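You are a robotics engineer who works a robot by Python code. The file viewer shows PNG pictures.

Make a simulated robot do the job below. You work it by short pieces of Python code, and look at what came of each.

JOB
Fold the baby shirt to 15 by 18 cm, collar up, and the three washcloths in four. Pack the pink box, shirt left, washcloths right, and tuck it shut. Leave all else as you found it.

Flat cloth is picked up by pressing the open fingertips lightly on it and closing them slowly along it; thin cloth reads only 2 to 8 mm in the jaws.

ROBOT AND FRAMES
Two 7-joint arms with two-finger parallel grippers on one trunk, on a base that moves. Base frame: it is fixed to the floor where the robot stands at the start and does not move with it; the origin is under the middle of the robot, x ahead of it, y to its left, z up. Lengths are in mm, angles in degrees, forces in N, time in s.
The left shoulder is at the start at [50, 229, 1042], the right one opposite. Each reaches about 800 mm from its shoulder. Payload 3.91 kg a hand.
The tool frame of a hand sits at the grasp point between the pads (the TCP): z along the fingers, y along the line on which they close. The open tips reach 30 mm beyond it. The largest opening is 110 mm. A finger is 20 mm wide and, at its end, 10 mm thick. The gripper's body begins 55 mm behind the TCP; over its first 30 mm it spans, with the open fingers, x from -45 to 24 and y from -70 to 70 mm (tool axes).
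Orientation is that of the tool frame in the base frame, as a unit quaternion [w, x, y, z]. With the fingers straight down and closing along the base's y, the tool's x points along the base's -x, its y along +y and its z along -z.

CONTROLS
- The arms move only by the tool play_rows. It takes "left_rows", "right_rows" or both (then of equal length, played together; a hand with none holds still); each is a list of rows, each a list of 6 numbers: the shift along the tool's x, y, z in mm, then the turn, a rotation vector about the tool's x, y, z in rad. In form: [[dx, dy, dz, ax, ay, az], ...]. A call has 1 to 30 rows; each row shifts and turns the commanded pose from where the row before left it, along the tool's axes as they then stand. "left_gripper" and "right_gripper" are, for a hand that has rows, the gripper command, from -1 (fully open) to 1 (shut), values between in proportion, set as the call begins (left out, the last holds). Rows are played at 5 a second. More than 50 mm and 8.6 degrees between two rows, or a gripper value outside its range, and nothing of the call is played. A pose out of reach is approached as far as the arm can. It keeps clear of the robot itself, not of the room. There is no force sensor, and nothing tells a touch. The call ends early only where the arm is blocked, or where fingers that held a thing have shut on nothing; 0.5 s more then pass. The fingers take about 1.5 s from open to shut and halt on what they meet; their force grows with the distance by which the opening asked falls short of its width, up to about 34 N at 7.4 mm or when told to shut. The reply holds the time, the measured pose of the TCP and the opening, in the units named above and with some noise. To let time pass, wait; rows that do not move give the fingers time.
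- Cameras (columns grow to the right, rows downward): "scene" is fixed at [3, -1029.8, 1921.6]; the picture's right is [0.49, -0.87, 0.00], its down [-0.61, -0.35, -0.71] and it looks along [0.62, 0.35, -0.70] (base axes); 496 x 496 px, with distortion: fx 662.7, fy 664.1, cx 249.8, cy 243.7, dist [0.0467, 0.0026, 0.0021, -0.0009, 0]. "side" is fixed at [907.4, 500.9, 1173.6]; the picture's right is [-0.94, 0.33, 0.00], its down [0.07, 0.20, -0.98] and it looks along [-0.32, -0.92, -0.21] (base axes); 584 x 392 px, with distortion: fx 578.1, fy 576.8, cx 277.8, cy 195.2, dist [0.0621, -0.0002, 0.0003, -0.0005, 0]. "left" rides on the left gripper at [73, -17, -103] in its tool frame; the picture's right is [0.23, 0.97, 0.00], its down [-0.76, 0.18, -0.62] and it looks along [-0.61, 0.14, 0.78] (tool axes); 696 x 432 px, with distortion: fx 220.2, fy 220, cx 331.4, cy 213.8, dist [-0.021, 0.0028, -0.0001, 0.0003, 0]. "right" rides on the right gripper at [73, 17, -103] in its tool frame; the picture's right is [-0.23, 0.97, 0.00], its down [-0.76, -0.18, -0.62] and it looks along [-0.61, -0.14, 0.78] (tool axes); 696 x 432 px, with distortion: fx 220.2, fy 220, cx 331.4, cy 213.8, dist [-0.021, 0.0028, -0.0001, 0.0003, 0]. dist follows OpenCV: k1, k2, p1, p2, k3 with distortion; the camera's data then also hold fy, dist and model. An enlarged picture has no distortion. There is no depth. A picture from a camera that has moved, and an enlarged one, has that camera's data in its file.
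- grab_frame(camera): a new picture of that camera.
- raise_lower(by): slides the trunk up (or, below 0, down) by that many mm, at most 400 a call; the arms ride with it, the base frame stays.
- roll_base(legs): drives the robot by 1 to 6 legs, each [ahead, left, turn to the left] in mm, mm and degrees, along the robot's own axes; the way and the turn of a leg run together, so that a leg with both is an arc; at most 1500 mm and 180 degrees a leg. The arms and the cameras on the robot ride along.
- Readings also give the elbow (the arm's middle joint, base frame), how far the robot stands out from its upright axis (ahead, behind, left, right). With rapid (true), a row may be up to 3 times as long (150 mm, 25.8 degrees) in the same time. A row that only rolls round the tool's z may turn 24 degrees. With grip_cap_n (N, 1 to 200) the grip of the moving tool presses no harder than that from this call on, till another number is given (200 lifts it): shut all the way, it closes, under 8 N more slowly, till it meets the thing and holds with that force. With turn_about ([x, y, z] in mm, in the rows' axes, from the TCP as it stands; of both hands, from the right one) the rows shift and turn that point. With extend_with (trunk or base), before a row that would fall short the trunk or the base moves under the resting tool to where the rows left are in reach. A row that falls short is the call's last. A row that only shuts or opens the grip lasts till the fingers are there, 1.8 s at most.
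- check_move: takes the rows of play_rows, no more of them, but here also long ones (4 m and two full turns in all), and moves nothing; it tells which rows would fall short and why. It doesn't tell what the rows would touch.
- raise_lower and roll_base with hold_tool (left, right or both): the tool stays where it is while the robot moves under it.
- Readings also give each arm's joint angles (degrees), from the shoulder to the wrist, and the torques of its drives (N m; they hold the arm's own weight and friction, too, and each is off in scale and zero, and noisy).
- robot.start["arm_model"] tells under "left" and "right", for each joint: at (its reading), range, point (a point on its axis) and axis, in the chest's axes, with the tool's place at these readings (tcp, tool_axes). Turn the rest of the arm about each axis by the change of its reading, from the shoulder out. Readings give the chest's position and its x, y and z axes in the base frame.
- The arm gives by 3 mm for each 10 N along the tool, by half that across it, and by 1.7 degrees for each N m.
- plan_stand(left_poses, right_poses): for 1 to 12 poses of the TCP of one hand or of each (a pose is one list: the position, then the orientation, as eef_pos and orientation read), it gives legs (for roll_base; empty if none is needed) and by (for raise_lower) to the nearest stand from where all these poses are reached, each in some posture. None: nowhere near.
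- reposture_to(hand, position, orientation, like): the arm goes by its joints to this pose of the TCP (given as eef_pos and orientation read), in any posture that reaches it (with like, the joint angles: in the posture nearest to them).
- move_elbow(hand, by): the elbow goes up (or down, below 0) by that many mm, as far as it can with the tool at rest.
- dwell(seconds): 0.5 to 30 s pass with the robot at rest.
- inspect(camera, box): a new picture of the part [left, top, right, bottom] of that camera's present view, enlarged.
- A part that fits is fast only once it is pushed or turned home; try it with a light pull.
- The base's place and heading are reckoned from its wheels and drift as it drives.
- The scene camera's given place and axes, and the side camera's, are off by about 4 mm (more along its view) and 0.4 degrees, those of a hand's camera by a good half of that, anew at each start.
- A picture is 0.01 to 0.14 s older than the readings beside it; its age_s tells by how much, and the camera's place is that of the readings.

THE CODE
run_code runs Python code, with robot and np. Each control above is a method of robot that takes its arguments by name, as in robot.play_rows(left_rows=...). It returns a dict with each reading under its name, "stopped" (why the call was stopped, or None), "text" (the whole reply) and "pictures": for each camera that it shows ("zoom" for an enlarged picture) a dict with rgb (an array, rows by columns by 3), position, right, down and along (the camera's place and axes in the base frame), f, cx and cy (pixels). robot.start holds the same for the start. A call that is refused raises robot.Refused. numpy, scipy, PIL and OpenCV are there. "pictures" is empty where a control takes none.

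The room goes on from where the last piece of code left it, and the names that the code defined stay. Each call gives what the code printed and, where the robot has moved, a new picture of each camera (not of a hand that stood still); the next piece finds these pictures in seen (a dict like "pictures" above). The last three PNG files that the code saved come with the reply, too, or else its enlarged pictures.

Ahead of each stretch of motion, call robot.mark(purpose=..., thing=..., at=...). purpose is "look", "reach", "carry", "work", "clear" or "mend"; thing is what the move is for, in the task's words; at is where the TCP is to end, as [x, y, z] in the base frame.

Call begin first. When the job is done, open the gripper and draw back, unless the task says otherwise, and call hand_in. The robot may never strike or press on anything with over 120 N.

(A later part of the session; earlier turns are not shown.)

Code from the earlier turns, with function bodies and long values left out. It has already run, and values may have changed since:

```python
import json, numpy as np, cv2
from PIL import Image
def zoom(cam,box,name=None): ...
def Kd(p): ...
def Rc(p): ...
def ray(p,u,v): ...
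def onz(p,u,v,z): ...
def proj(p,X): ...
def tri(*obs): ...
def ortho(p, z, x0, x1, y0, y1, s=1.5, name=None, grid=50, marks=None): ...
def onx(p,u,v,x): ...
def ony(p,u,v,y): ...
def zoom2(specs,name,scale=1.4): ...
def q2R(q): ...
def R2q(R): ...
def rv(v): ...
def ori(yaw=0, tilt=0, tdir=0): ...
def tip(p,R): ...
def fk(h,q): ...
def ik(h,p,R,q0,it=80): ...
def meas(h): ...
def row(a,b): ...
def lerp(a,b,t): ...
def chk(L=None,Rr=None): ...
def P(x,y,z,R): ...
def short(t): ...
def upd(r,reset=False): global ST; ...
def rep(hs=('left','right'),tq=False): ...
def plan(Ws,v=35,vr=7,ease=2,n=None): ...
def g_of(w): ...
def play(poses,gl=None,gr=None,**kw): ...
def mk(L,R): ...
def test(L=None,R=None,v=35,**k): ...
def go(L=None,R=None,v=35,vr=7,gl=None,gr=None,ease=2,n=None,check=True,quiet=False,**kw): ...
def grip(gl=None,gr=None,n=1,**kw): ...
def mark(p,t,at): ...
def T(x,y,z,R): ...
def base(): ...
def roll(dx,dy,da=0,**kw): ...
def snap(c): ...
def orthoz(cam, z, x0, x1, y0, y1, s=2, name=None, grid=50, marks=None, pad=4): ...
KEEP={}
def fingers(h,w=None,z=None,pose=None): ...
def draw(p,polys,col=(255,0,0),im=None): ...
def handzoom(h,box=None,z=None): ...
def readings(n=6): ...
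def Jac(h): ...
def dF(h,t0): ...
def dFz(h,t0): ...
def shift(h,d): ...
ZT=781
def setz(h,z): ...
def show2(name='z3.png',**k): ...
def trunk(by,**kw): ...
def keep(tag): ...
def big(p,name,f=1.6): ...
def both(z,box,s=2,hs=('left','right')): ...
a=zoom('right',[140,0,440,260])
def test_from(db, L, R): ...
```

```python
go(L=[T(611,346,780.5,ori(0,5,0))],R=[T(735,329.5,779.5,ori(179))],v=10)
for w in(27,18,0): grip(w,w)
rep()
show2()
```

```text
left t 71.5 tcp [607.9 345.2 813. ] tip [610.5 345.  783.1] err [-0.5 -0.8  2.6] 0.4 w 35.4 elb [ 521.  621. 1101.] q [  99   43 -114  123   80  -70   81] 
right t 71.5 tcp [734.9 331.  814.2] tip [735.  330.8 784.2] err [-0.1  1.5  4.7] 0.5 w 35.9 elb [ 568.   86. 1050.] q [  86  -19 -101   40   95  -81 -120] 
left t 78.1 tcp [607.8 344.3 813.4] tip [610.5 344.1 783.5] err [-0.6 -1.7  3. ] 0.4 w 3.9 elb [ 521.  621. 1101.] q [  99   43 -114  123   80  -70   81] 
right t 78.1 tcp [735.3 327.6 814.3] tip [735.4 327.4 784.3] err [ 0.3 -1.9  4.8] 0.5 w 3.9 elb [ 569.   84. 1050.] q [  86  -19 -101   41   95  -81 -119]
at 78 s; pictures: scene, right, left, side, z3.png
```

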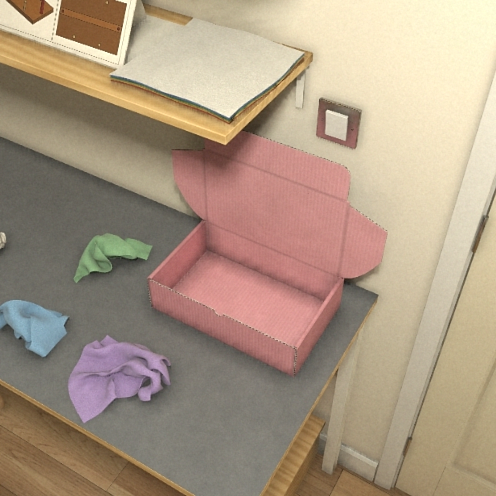

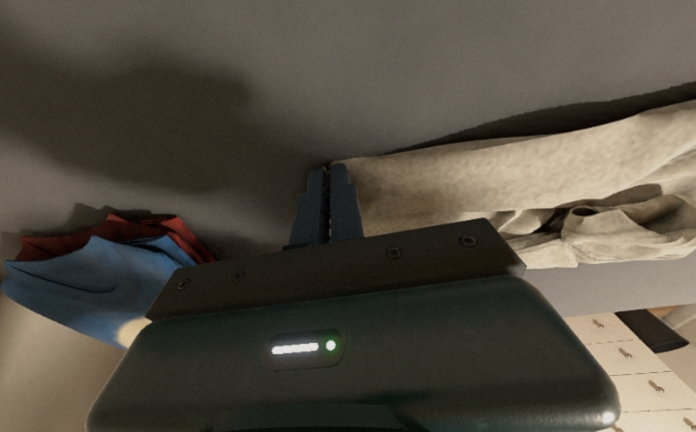

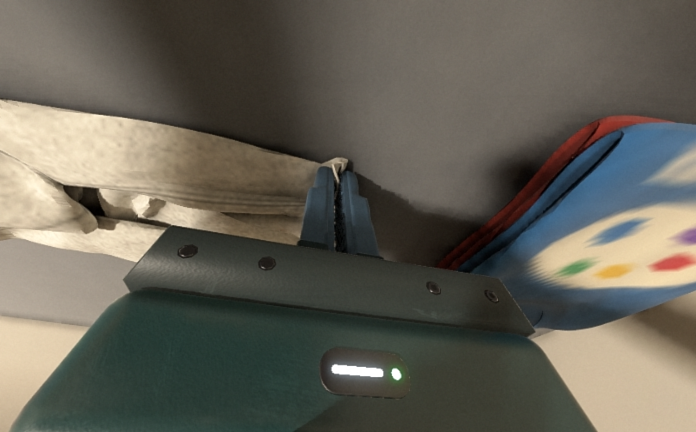

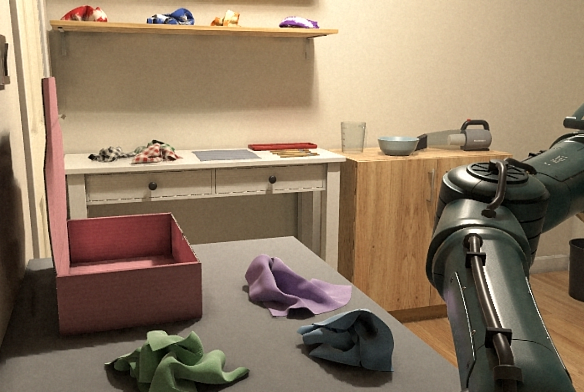

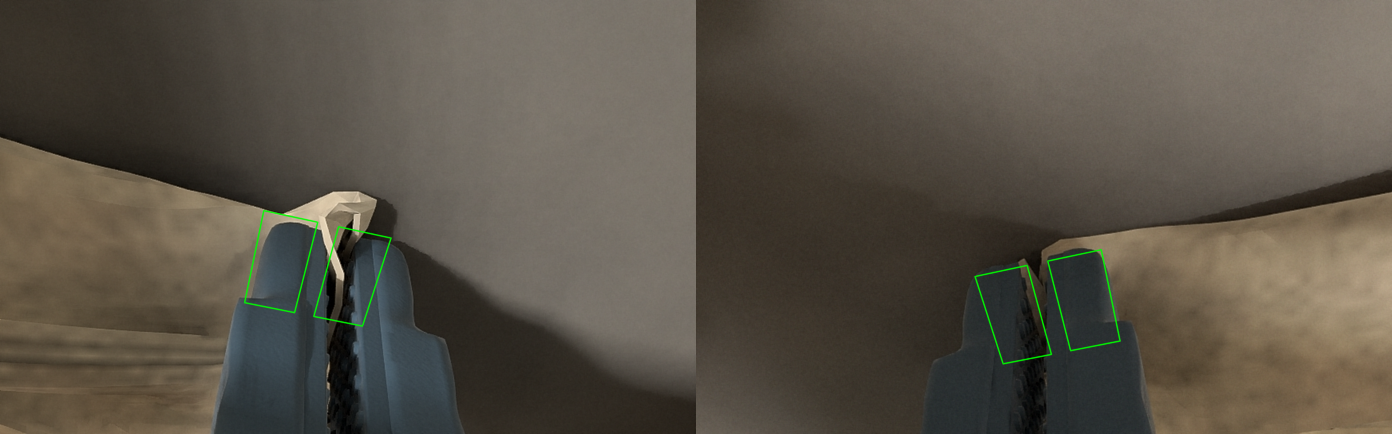

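```python
mark('work','baby shirt',[611,70,835])
arc=[(333,825),(295,875),(240,903),(190,905)]
go(L=[T(611,y,z,ori(0,5,0)) for y,z in arc],R=[T(735,y-15,z,ori(179)) for y,z in arc],v=18)
keep('apex')
both(ZT+10,(540,800,-40,330),2.5)
```

```text
left t 81.4 tcp [607.7 189.2 934.6] tip [610.3 189.1 904.7] err [-0.7 -0.8 -0.3] 0.2 w 3.7 elb [ 572.  486. 1169.] q [ 109   15 -100  108  101  -80   91] 
right t 81.4 tcp [734.8 175.  934.9] tip [734.8 175.  904.9] err [-0.2  0.  -0.1] 0.1 w 3.3 elb [ 585.  -86. 1125.] q [ 100   13  -95   78  100  -89 -115]
at 81 s; pictures: scene, right, left, side, o1.png, o2.png
```

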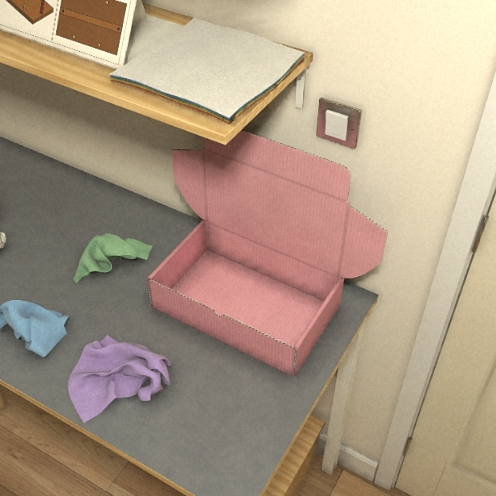

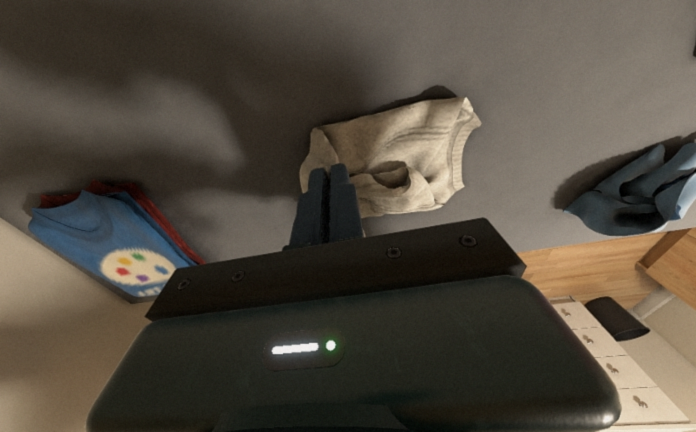

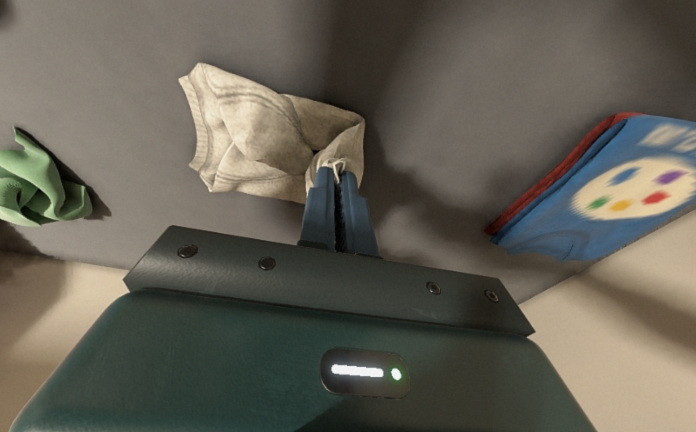

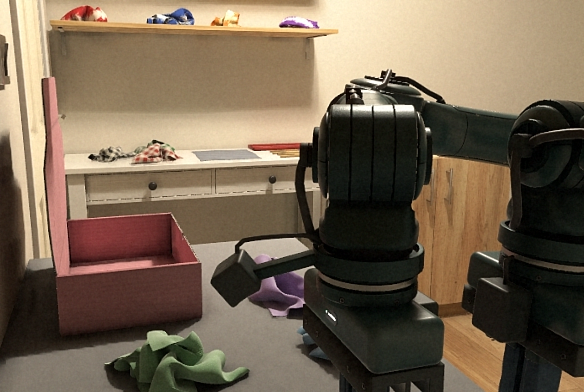

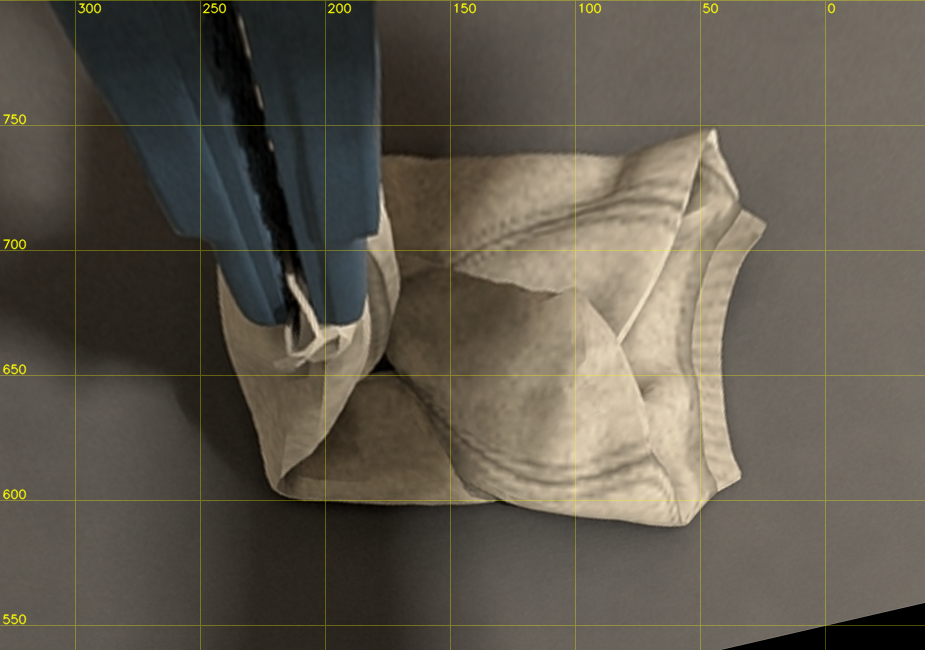

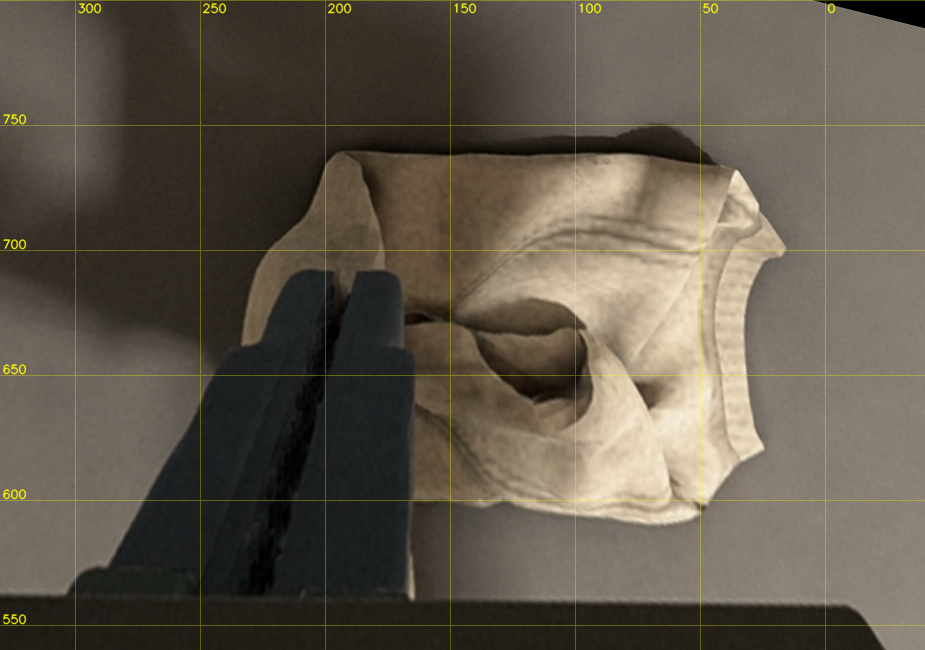

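```python
arc=[(140,893),(103,865),(82,830),(76,801)]
go(L=[T(607,y,z,ori(0,5,0)) for y,z in arc],R=[T(731,y-d,z,ori(179)) for (y,z),d in zip(arc,(12,9,7,6))],v=16)
keep('halffold')
both(ZT+15,(540,800,-40,330),2.5)
```

```text
left t 84.4 tcp [603.4  75.8 830.9] tip [606.1  75.7 801. ] err [-1.  -0.2  0. ] 0.2 w 3.7 elb [ 585.  363. 1112.] q [  98   -8 -108   89   94  -72   95] 
right t 84.4 tcp [730.8  69.7 831. ] tip [730.7  69.6 801. ] err [-0.2 -0.3  0. ] 0.2 w 3.3 elb [ 562. -172. 1076.] q [  91   30 -101   89   92  -79 -120]
at 85 s; pictures: scene, right, left, side, o1.png, o2.png
```

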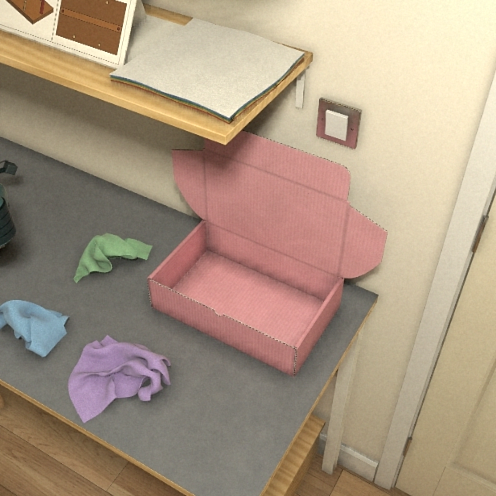

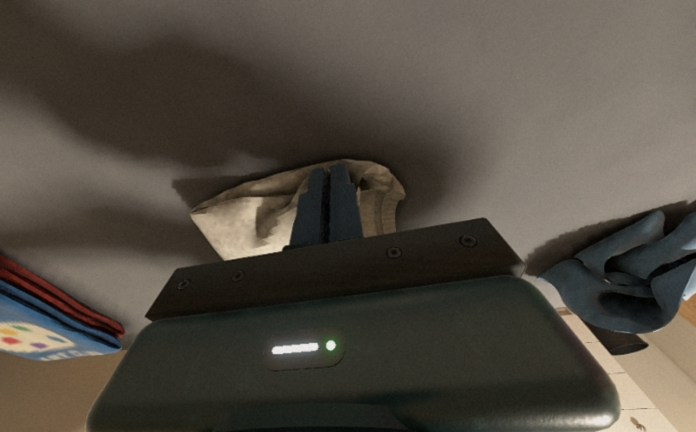

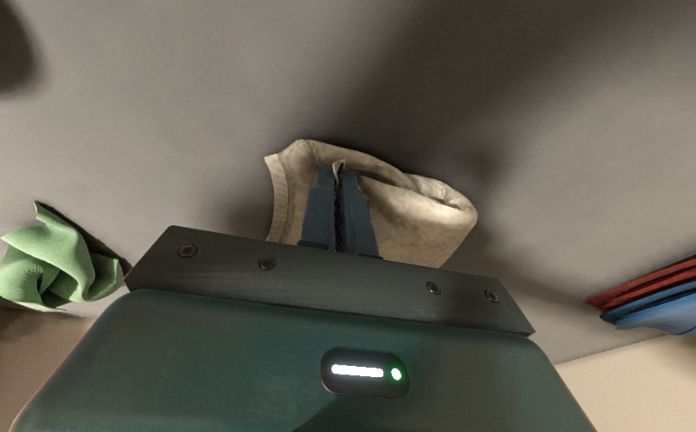

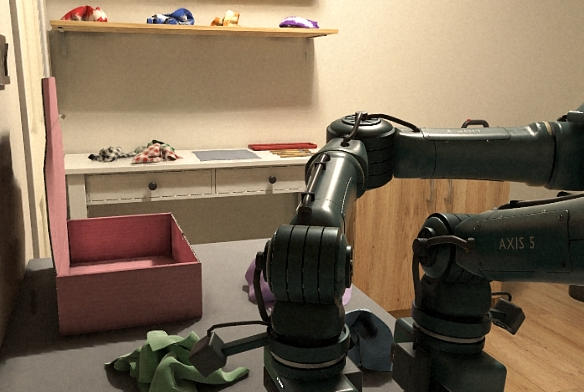

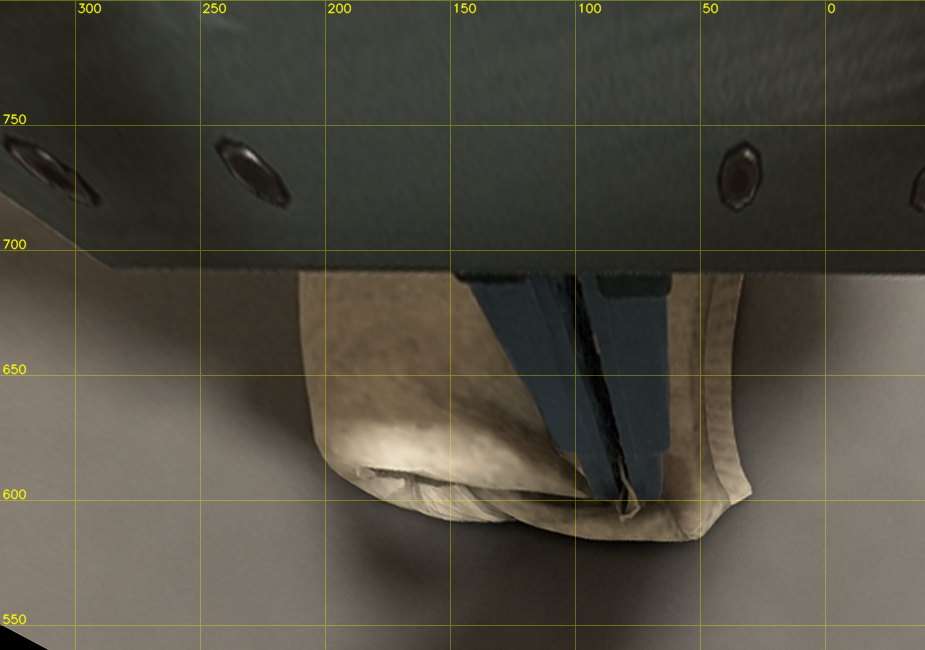

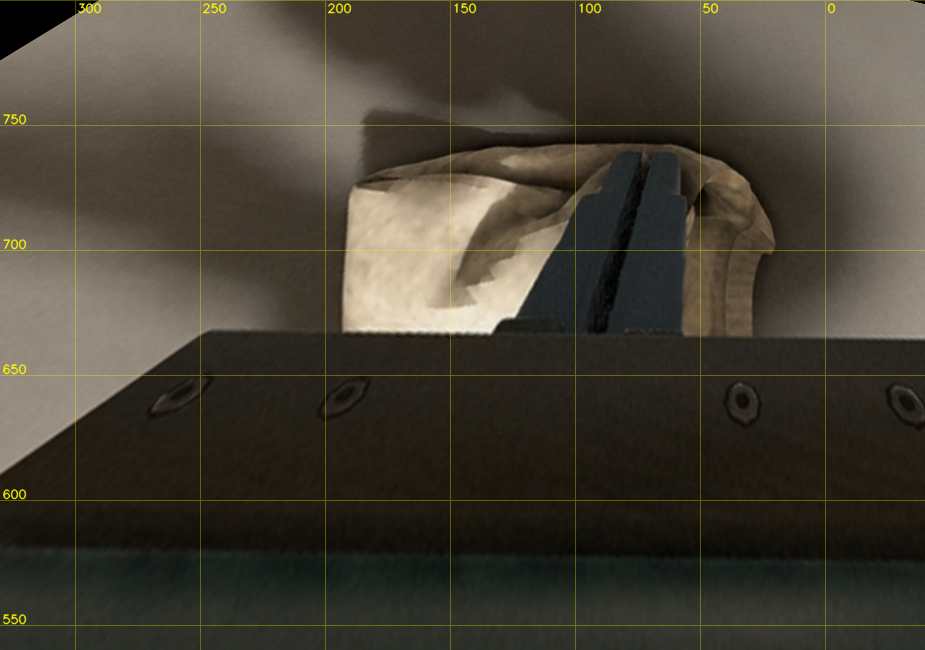

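```python
go(L=[T(607,76,792,ori(0,5,0))],R=[T(730,70,793,ori(179))],v=8)
mark('clear','baby shirt',[650,170,950])
grip(20,20)
go(L=[T(607,70,825,ori(0,5,0)),T(620,150,905,ori(0,3,0)),T(640,190,925,ori(0))],R=[T(732,64,828,ori(179)),T(740,10,905,ori(150)),T(690,-110,950,ori(90))],v=[14,35,35],gl=34,gr=30)
keep('after half')
both(ZT+20,(540,800,-40,280),2.5)
```

```text
left t 85.3 tcp [603.7  75.7 822.6] tip [606.4  75.6 792.7] err [-0.7 -0.3  0.7] 0.3 w 3.7 elb [ 586.  361. 1107.] q [  97   -8 -108   88   93  -71   96] 
right t 85.3 tcp [729.4  70.4 823.6] tip [729.3  70.3 793.6] err [-0.6  0.4  0.6] 0.2 w 3.3 elb [ 562. -172. 1072.] q [  91   30 -102   89   91  -79 -120] 
left t 94.3 tcp [639.3 190.1 954. ] tip [639.2 190.  924. ] err [-0.7  0.1 -1. ] 0.3 w 33.5 elb [ 574.  484. 1163.] q [108  15 -97  98 107 -85  81] 
right t 94.3 tcp [ 689.2 -110.4  979.6] tip [ 689.2 -110.3  949.6] err [-0.8 -0.4 -0.4] 0.2 w 30.2 elb [ 450. -289. 1134.] q [ 111   59 -100  100  102  -96  -50]
at 94 s; pictures: scene, right, left, side, o1.png, o2.png
```

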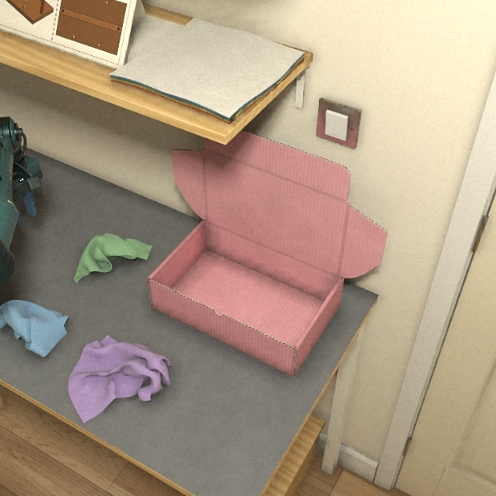

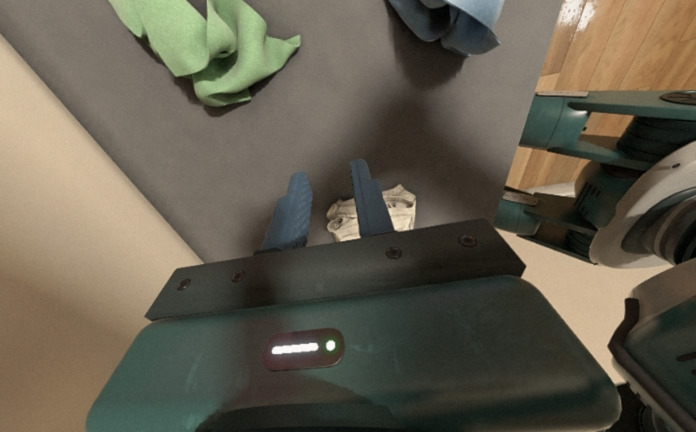

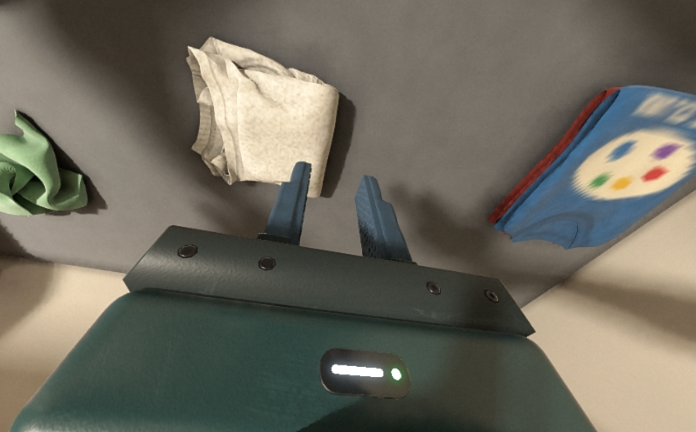

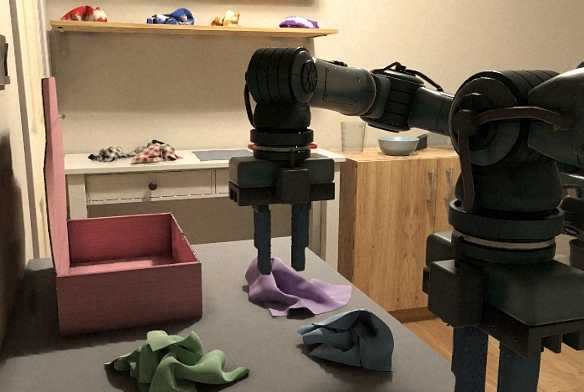

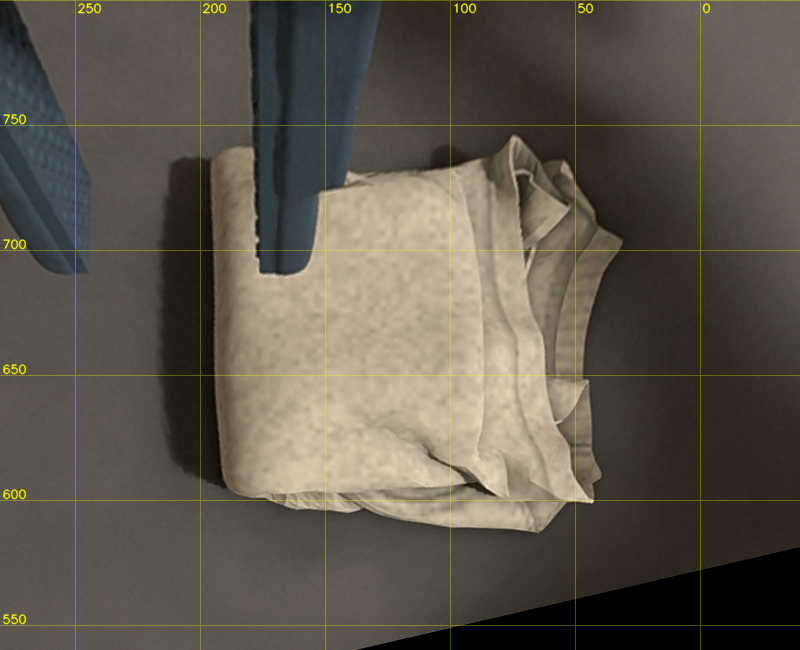

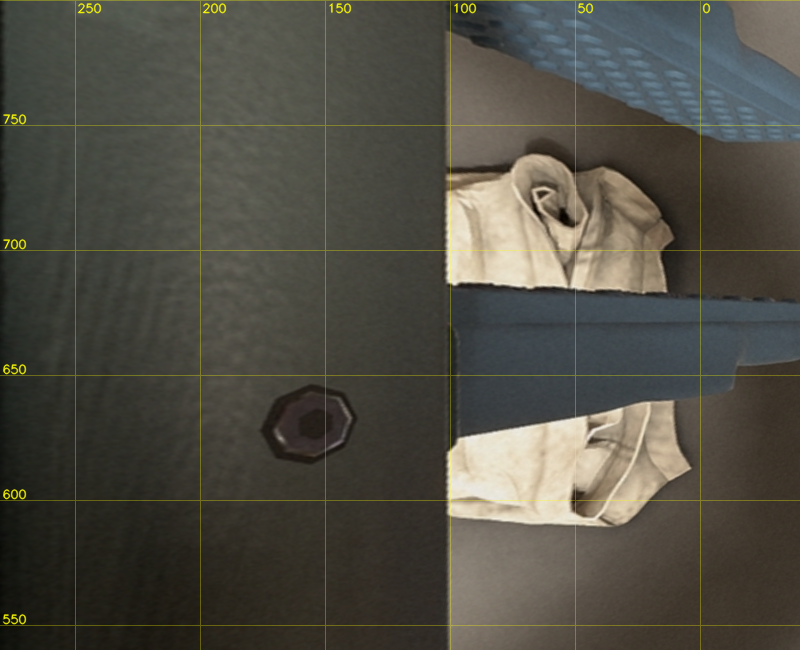

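```python
KEEP['green_r']=zoom('right',[100,0,310,130]);KEEP['green_l2']=zoom('left',[0,100,130,230])
KEEP['shirt_l']=zoom('left',[170,25,370,205]);KEEP['shirt_base']=base().copy()
mark('reach','purple washcloth',[612,-335,811])
roll(-30,-668)
rep()
keep('at purple')
orthoz('left',ZT+3,400,700,-560,-260,3,'o1.png');orthoz('scene',ZT+3,400,700,-560,-260,3,'o2.png')
```

```text
base [ 2.051e+02 -4.480e+02  4.000e-01] [204.3, -451.9, 1072.6]
left t 100.3 tcp [ 611.1 -452.7  954.8] tip [ 611.1 -452.8  924.8] err [0. 0. 0.] 0.0 w 33.5 elb [ 543. -160. 1163.] q [108  15 -97  98 107 -85  81] 
right t 100.3 tcp [ 663.5 -752.1  979.9] tip [ 663.5 -752.   949.9] err [0. 0. 0.] 0.0 w 30.2 elb [ 426. -933. 1134.] q [ 111   59 -100   99  102  -96  -50]
at 100 s; pictures: scene, right, left, side, o1.png, o2.png
```

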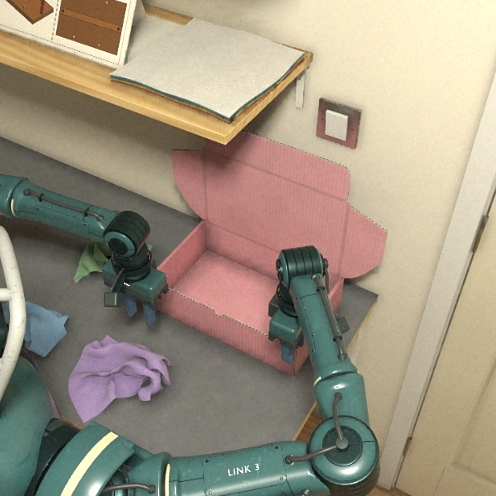

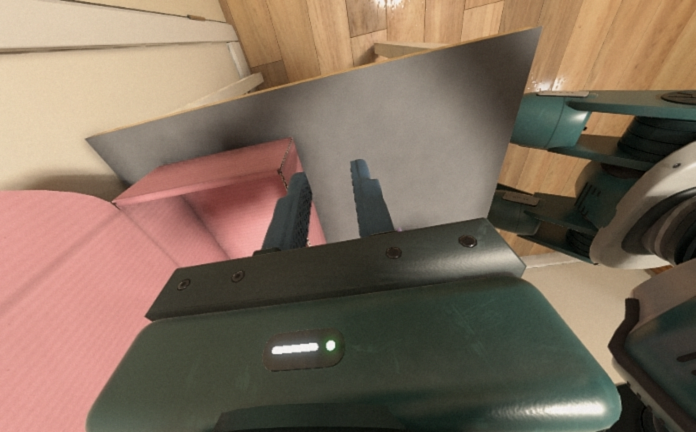

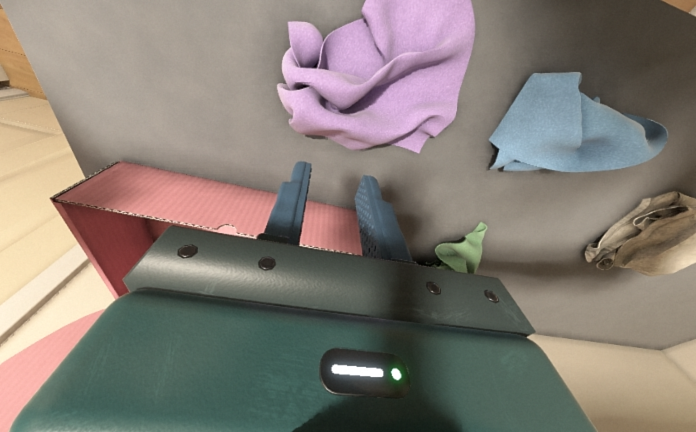

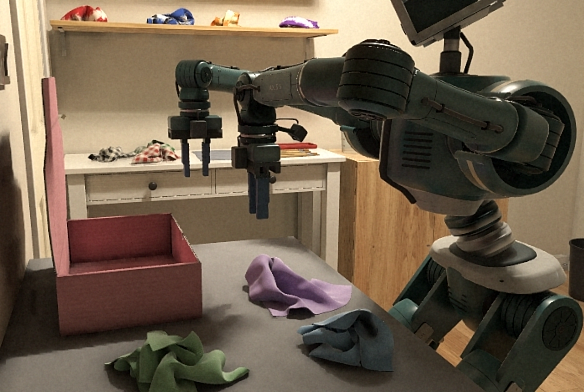

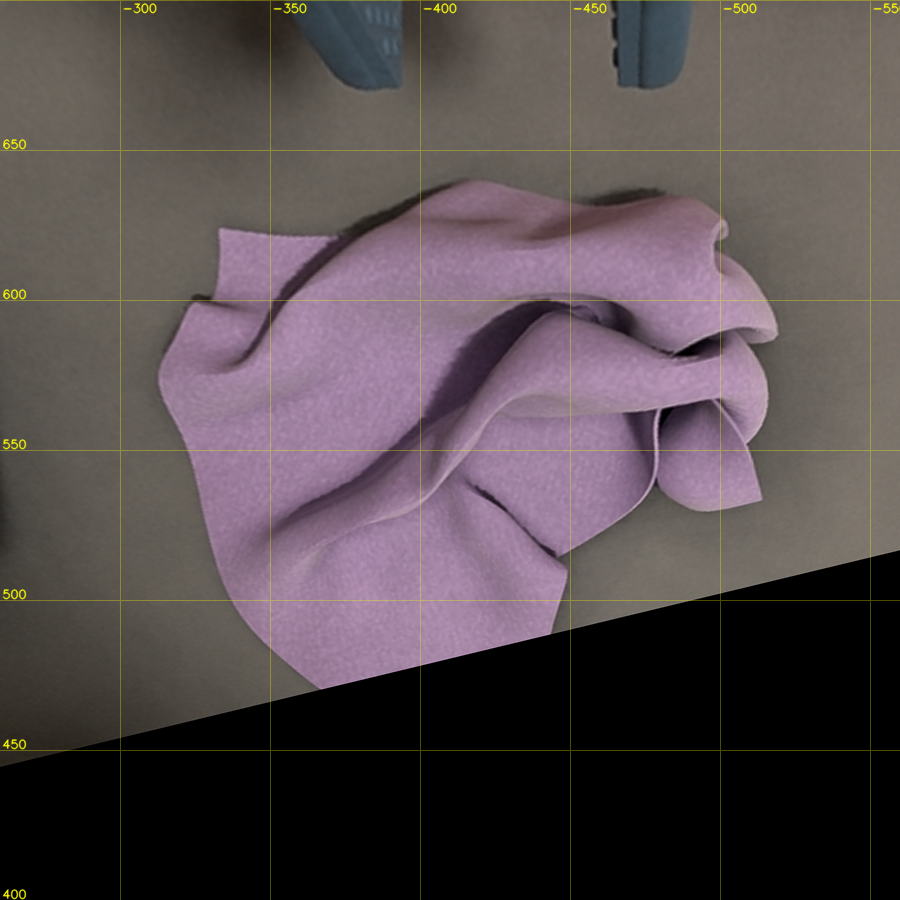

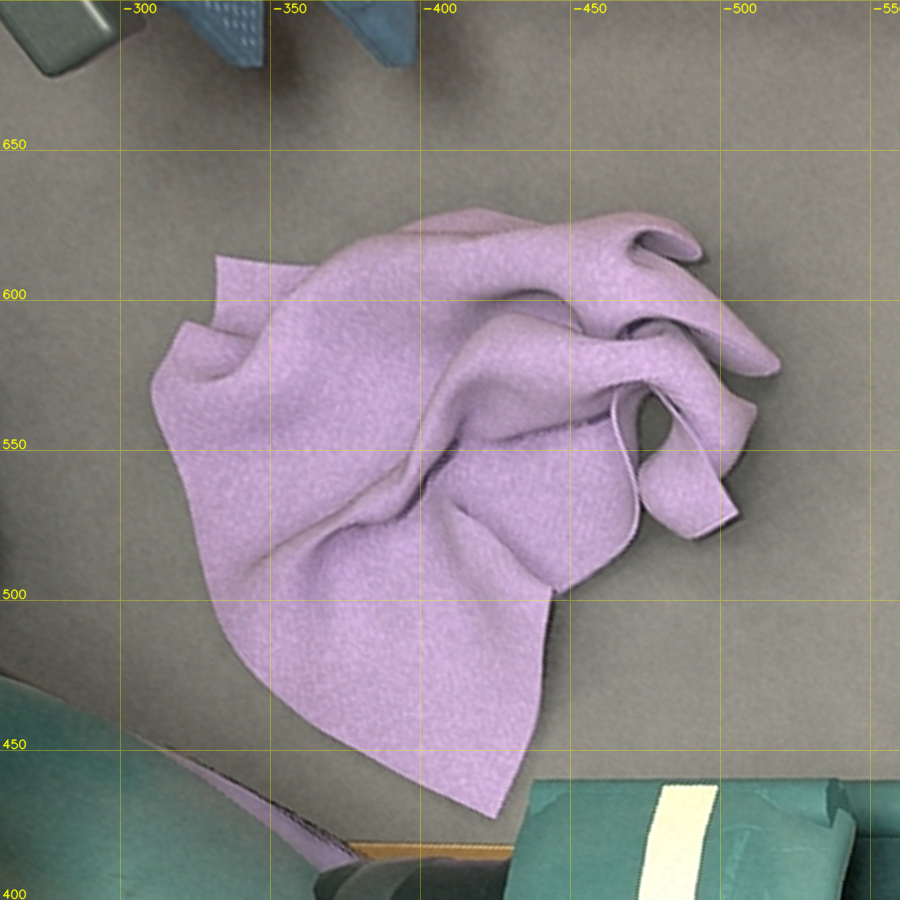

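```python
sd=seen['side']
for u,v in((412,288),(392,312),(425,262),(470,330)): print(ony(sd,u,v,-340).round())
KEEP['blue_l']=zoom('left',[480,55,680,190]);KEEP['blue_l_base']=base().copy()
KEEP['shirt_side']=zoom('left',[570,175,696,285])
big(KEEP['shirt_side'],'z1.png',1.2)
mark('reach','purple washcloth',[453,-418,811])
go(L=[T(625,-375,905,ori(-100)),T(612,-346,835,ori(-179))],R=[T(520,-560,920,ori(72)),T(453,-418,830,ori(62))],v=38,vr=7.5,gl=32,gr=32)
keep('hover purple')
show2(z=ZT+3)
```

```text
[ 360. -340.  799.]
[ 399. -340.  759.]
[ 336. -340.  845.]
[ 231. -340.  700.]
left t 106.0 tcp [ 612.  -346.   864.5] tip [ 612.1 -346.   834.5] err [ 0.   0.  -0.5] 0.1 w 33.5 elb [ 518.  -61. 1082.] q [  93   34  -96  111   90  -85 -103] 
right t 106.0 tcp [ 453.9 -416.9  859.5] tip [ 453.9 -417.1  829.5] err [ 0.9  1.1 -0.5] 0.4 w 30.2 elb [ 559. -682. 1143.] q [ 104    4 -104  122   96  -72   54]
at 106 s; pictures: scene, right, left, side, z1.png, z3.png
```

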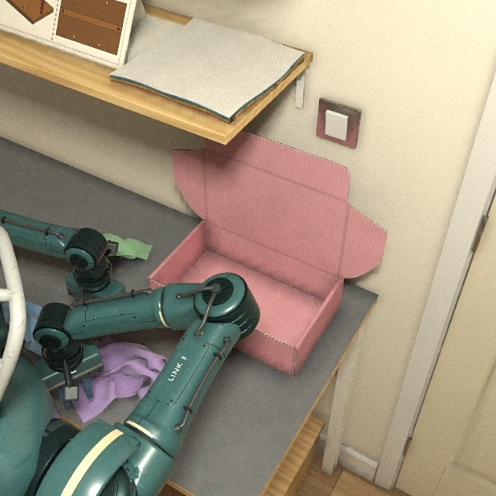

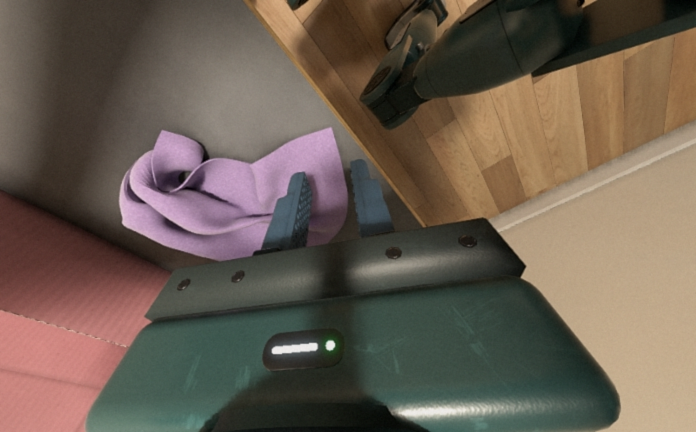

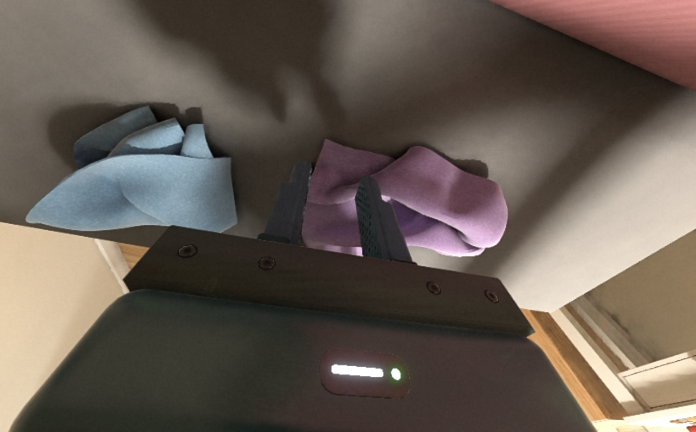

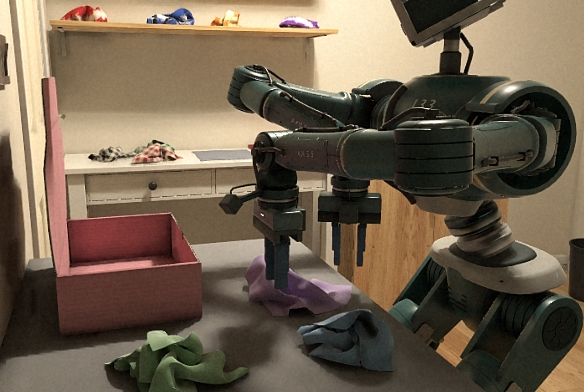

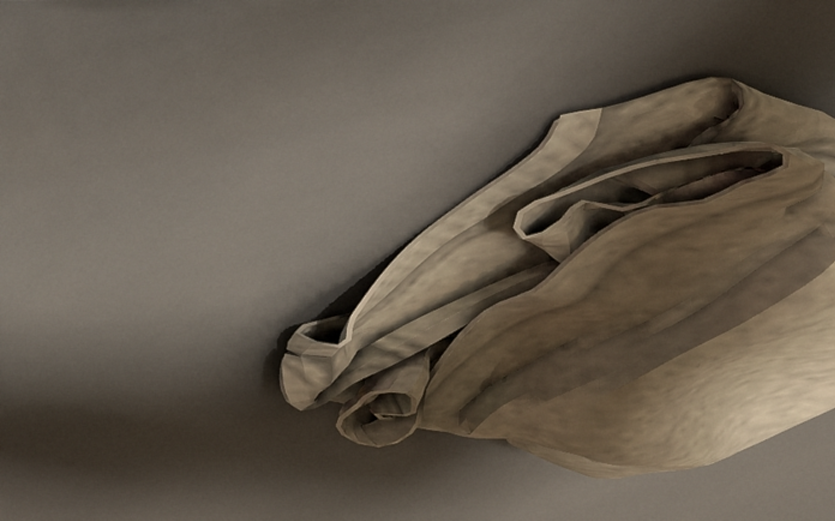

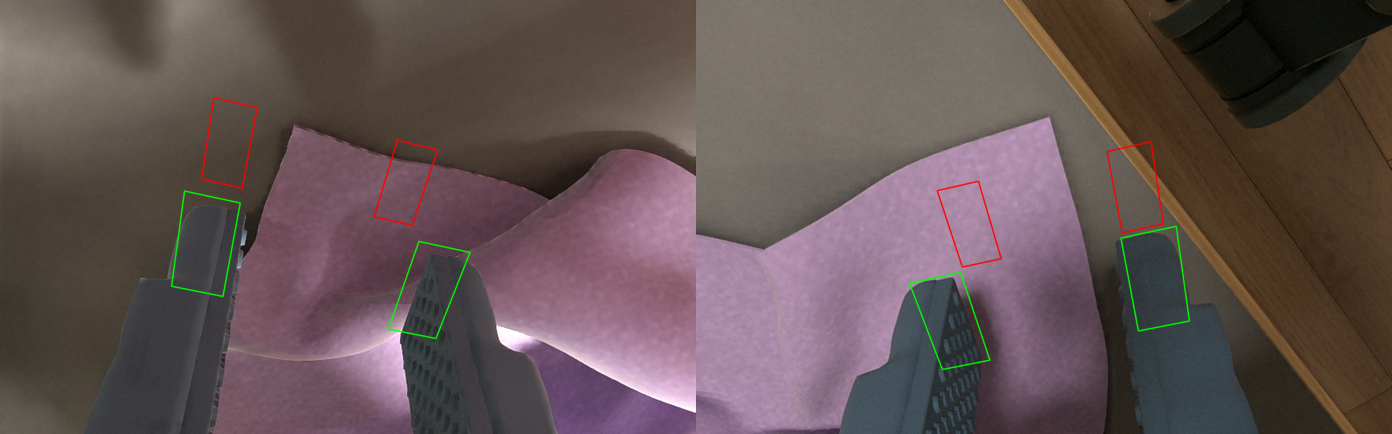

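```python
def pinch(wl=None,wr=None,steps=3):
    for i in range(1,steps+1):
        f=lambda w:None if w is None else (0 if i==steps else max(15,w*(1-i/(steps+1.))))
        grip(f(wl),f(wr))
go(L=[T(607,-351,810,ori(-179)),T(607,-351,780,ori(-179))],R=[T(455,-427,808,ori(62)),T(455,-427,780,ori(62))],v=[14,9])
pinch(33,31)
rep()
show2()
```

```text
left t 107.9 tcp [ 606.8 -351.3  811.7] tip [ 606.9 -351.4  781.7] err [-0.2 -0.3  1.7] 0.3 w 30.5 elb [ 521.  -67. 1054.] q [  87   33 -100  110   83  -80 -102] 
right t 107.9 tcp [ 455.9 -426.2  811.1] tip [ 456.  -426.4  781.1] err [0.9 0.8 1.1] 0.5 w 30.2 elb [ 564. -680. 1118.] q [ 100    4 -112  122   87  -68   55] 
left t 111.3 tcp [ 607.1 -352.   811.9] tip [ 607.1 -352.1  781.9] err [ 0.1 -1.   1.9] 0.3 w 0.0 elb [ 522.  -68. 1054.] q [  87   33 -100  110   84  -80 -102] 
right t 111.3 tcp [ 456.3 -426.3  811.2] tip [ 456.4 -426.3  781.2] err [1.3 0.7 1.2] 0.2 w 2.3 elb [ 564. -682. 1117.] q [ 100    4 -112  122   87  -67   55]
at 111 s; pictures: scene, right, left, side, z3.png
```

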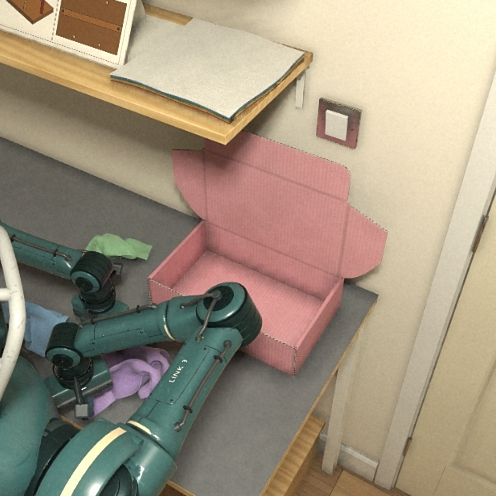

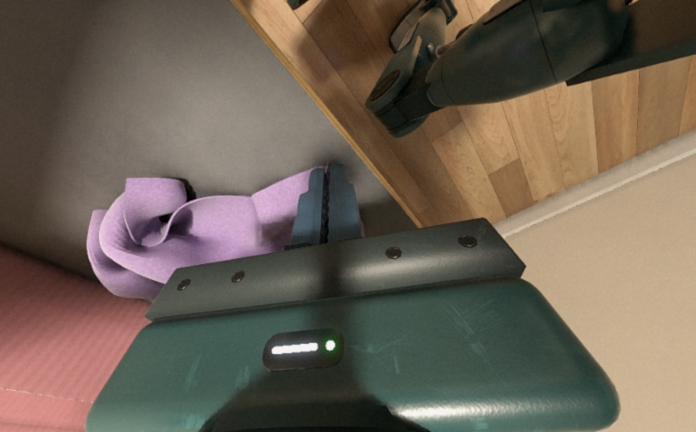

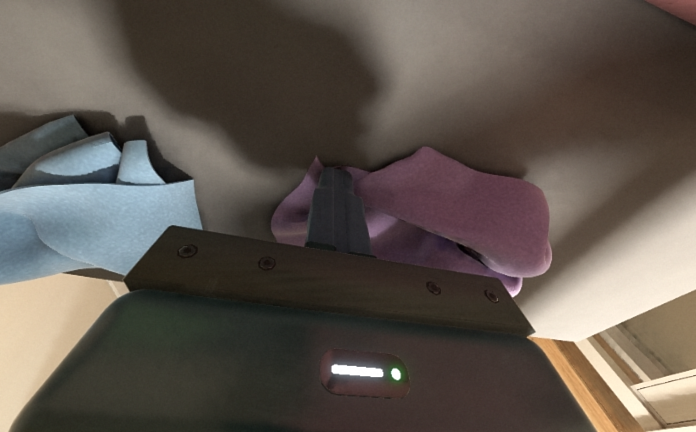

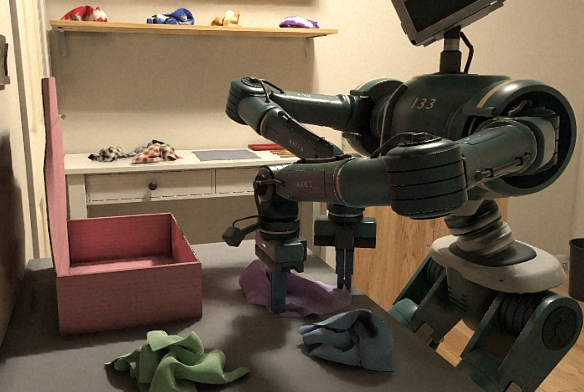

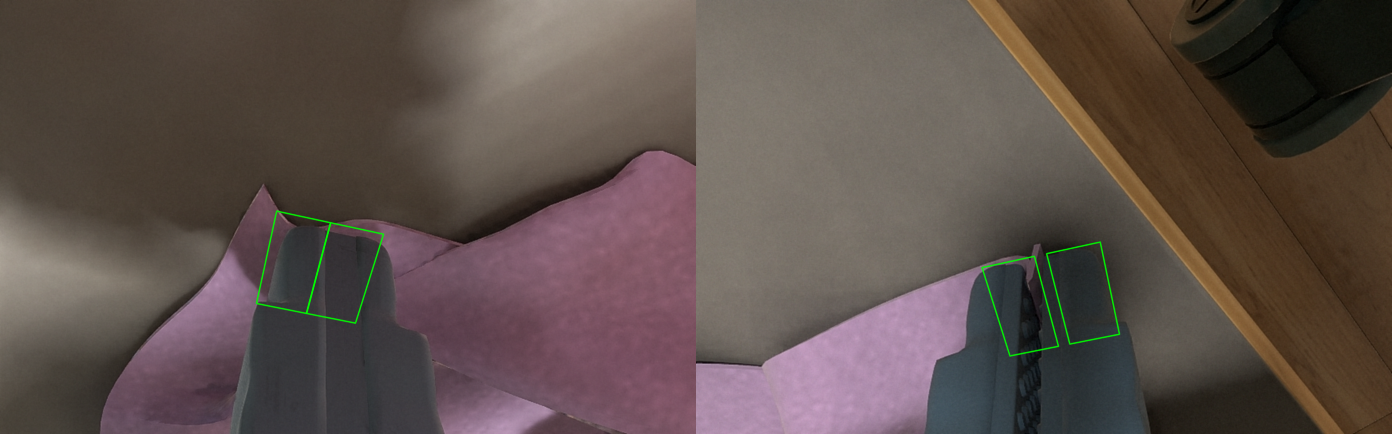

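```python
mark('mend','purple washcloth',[609,-356,810])
go(L=[T(607,-351,790,ori(-179))],v=8,quiet=True)
go(L=[T(609,-355,800,ori(-179))],v=8,gl=32)
p,im=handzoom('left',z=ZT+2); big({'rgb':im},'z1.png',1.6)
orthoz('left',ZT+3,550,660,-420,-300,6,'o1.png',grid=10);
```

```text
left t 112.9 tcp [ 608.9 -354.8  830.2] tip [ 608.8 -354.7  800.2] err [-0.1  0.2  0.2] 0.3 w 32.0 elb [ 524.  -70. 1063.] q [  88   32  -98  110   86  -82 -102]
at 113 s; pictures: scene, left, side, z1.png, o1.png
```

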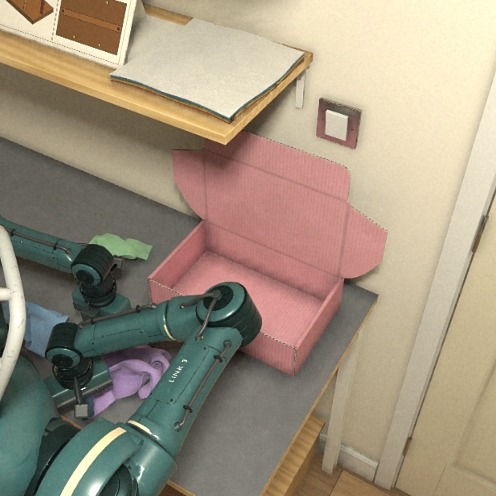

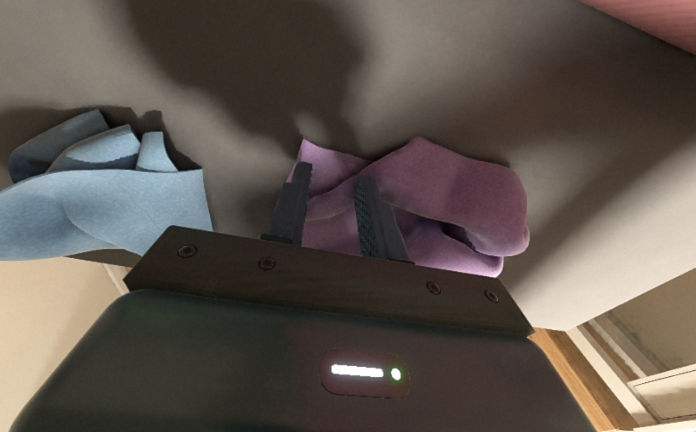

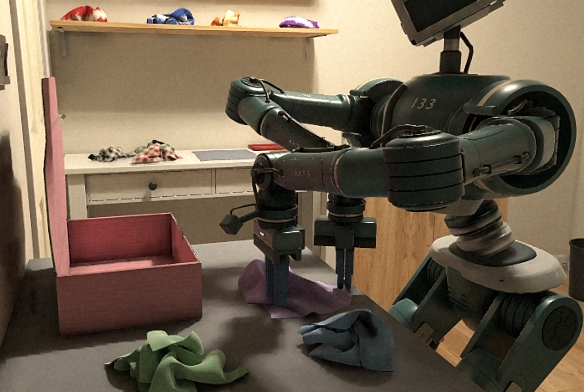

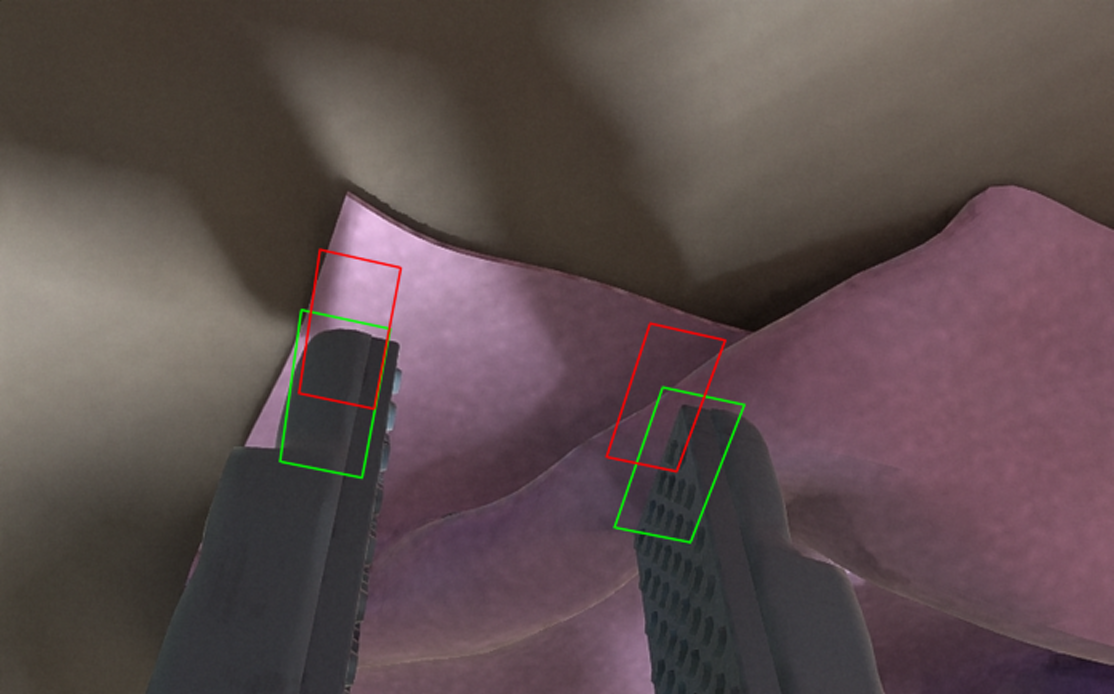

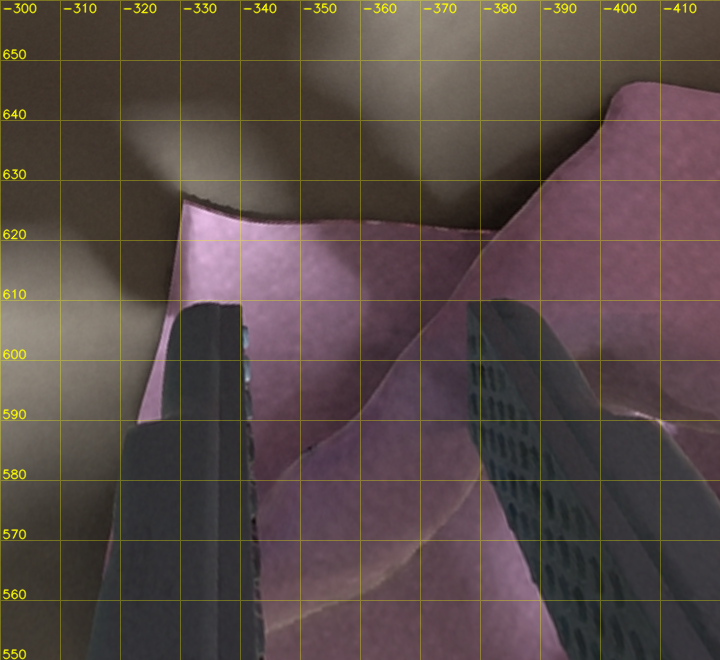

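```python
go(L=[T(615,-345,798,ori(-179)),T(614,-345,788,ori(-179)),T(613,-354,786,ori(-179)),T(613,-354,777.5,ori(-179))],v=6,gl=28)
p,im0=handzoom('left')
pinch(28,None)
rep(['left'])
p,im=handzoom('left'); Image.fromarray(np.hstack([im0,im])).save('z1.png')
```

```text
left t 115.2 tcp [ 612.9 -353.5  811.7] tip [ 612.9 -353.6  781.7] err [-0.1  0.5  4.2] 0.2 w 27.6 elb [ 523.  -71. 1052.] q [  86   32  -99  108   84  -81 -103] 
left t 121.6 tcp [ 613.2 -355.6  811.5] tip [ 613.2 -356.1  781.5] err [ 0.2 -1.6  4. ] 0.9 w 1.8 elb [ 523.  -70. 1051.] q [  86   32  -98  108   84  -80 -103]
at 122 s; pictures: scene, left, side, z1.png
```

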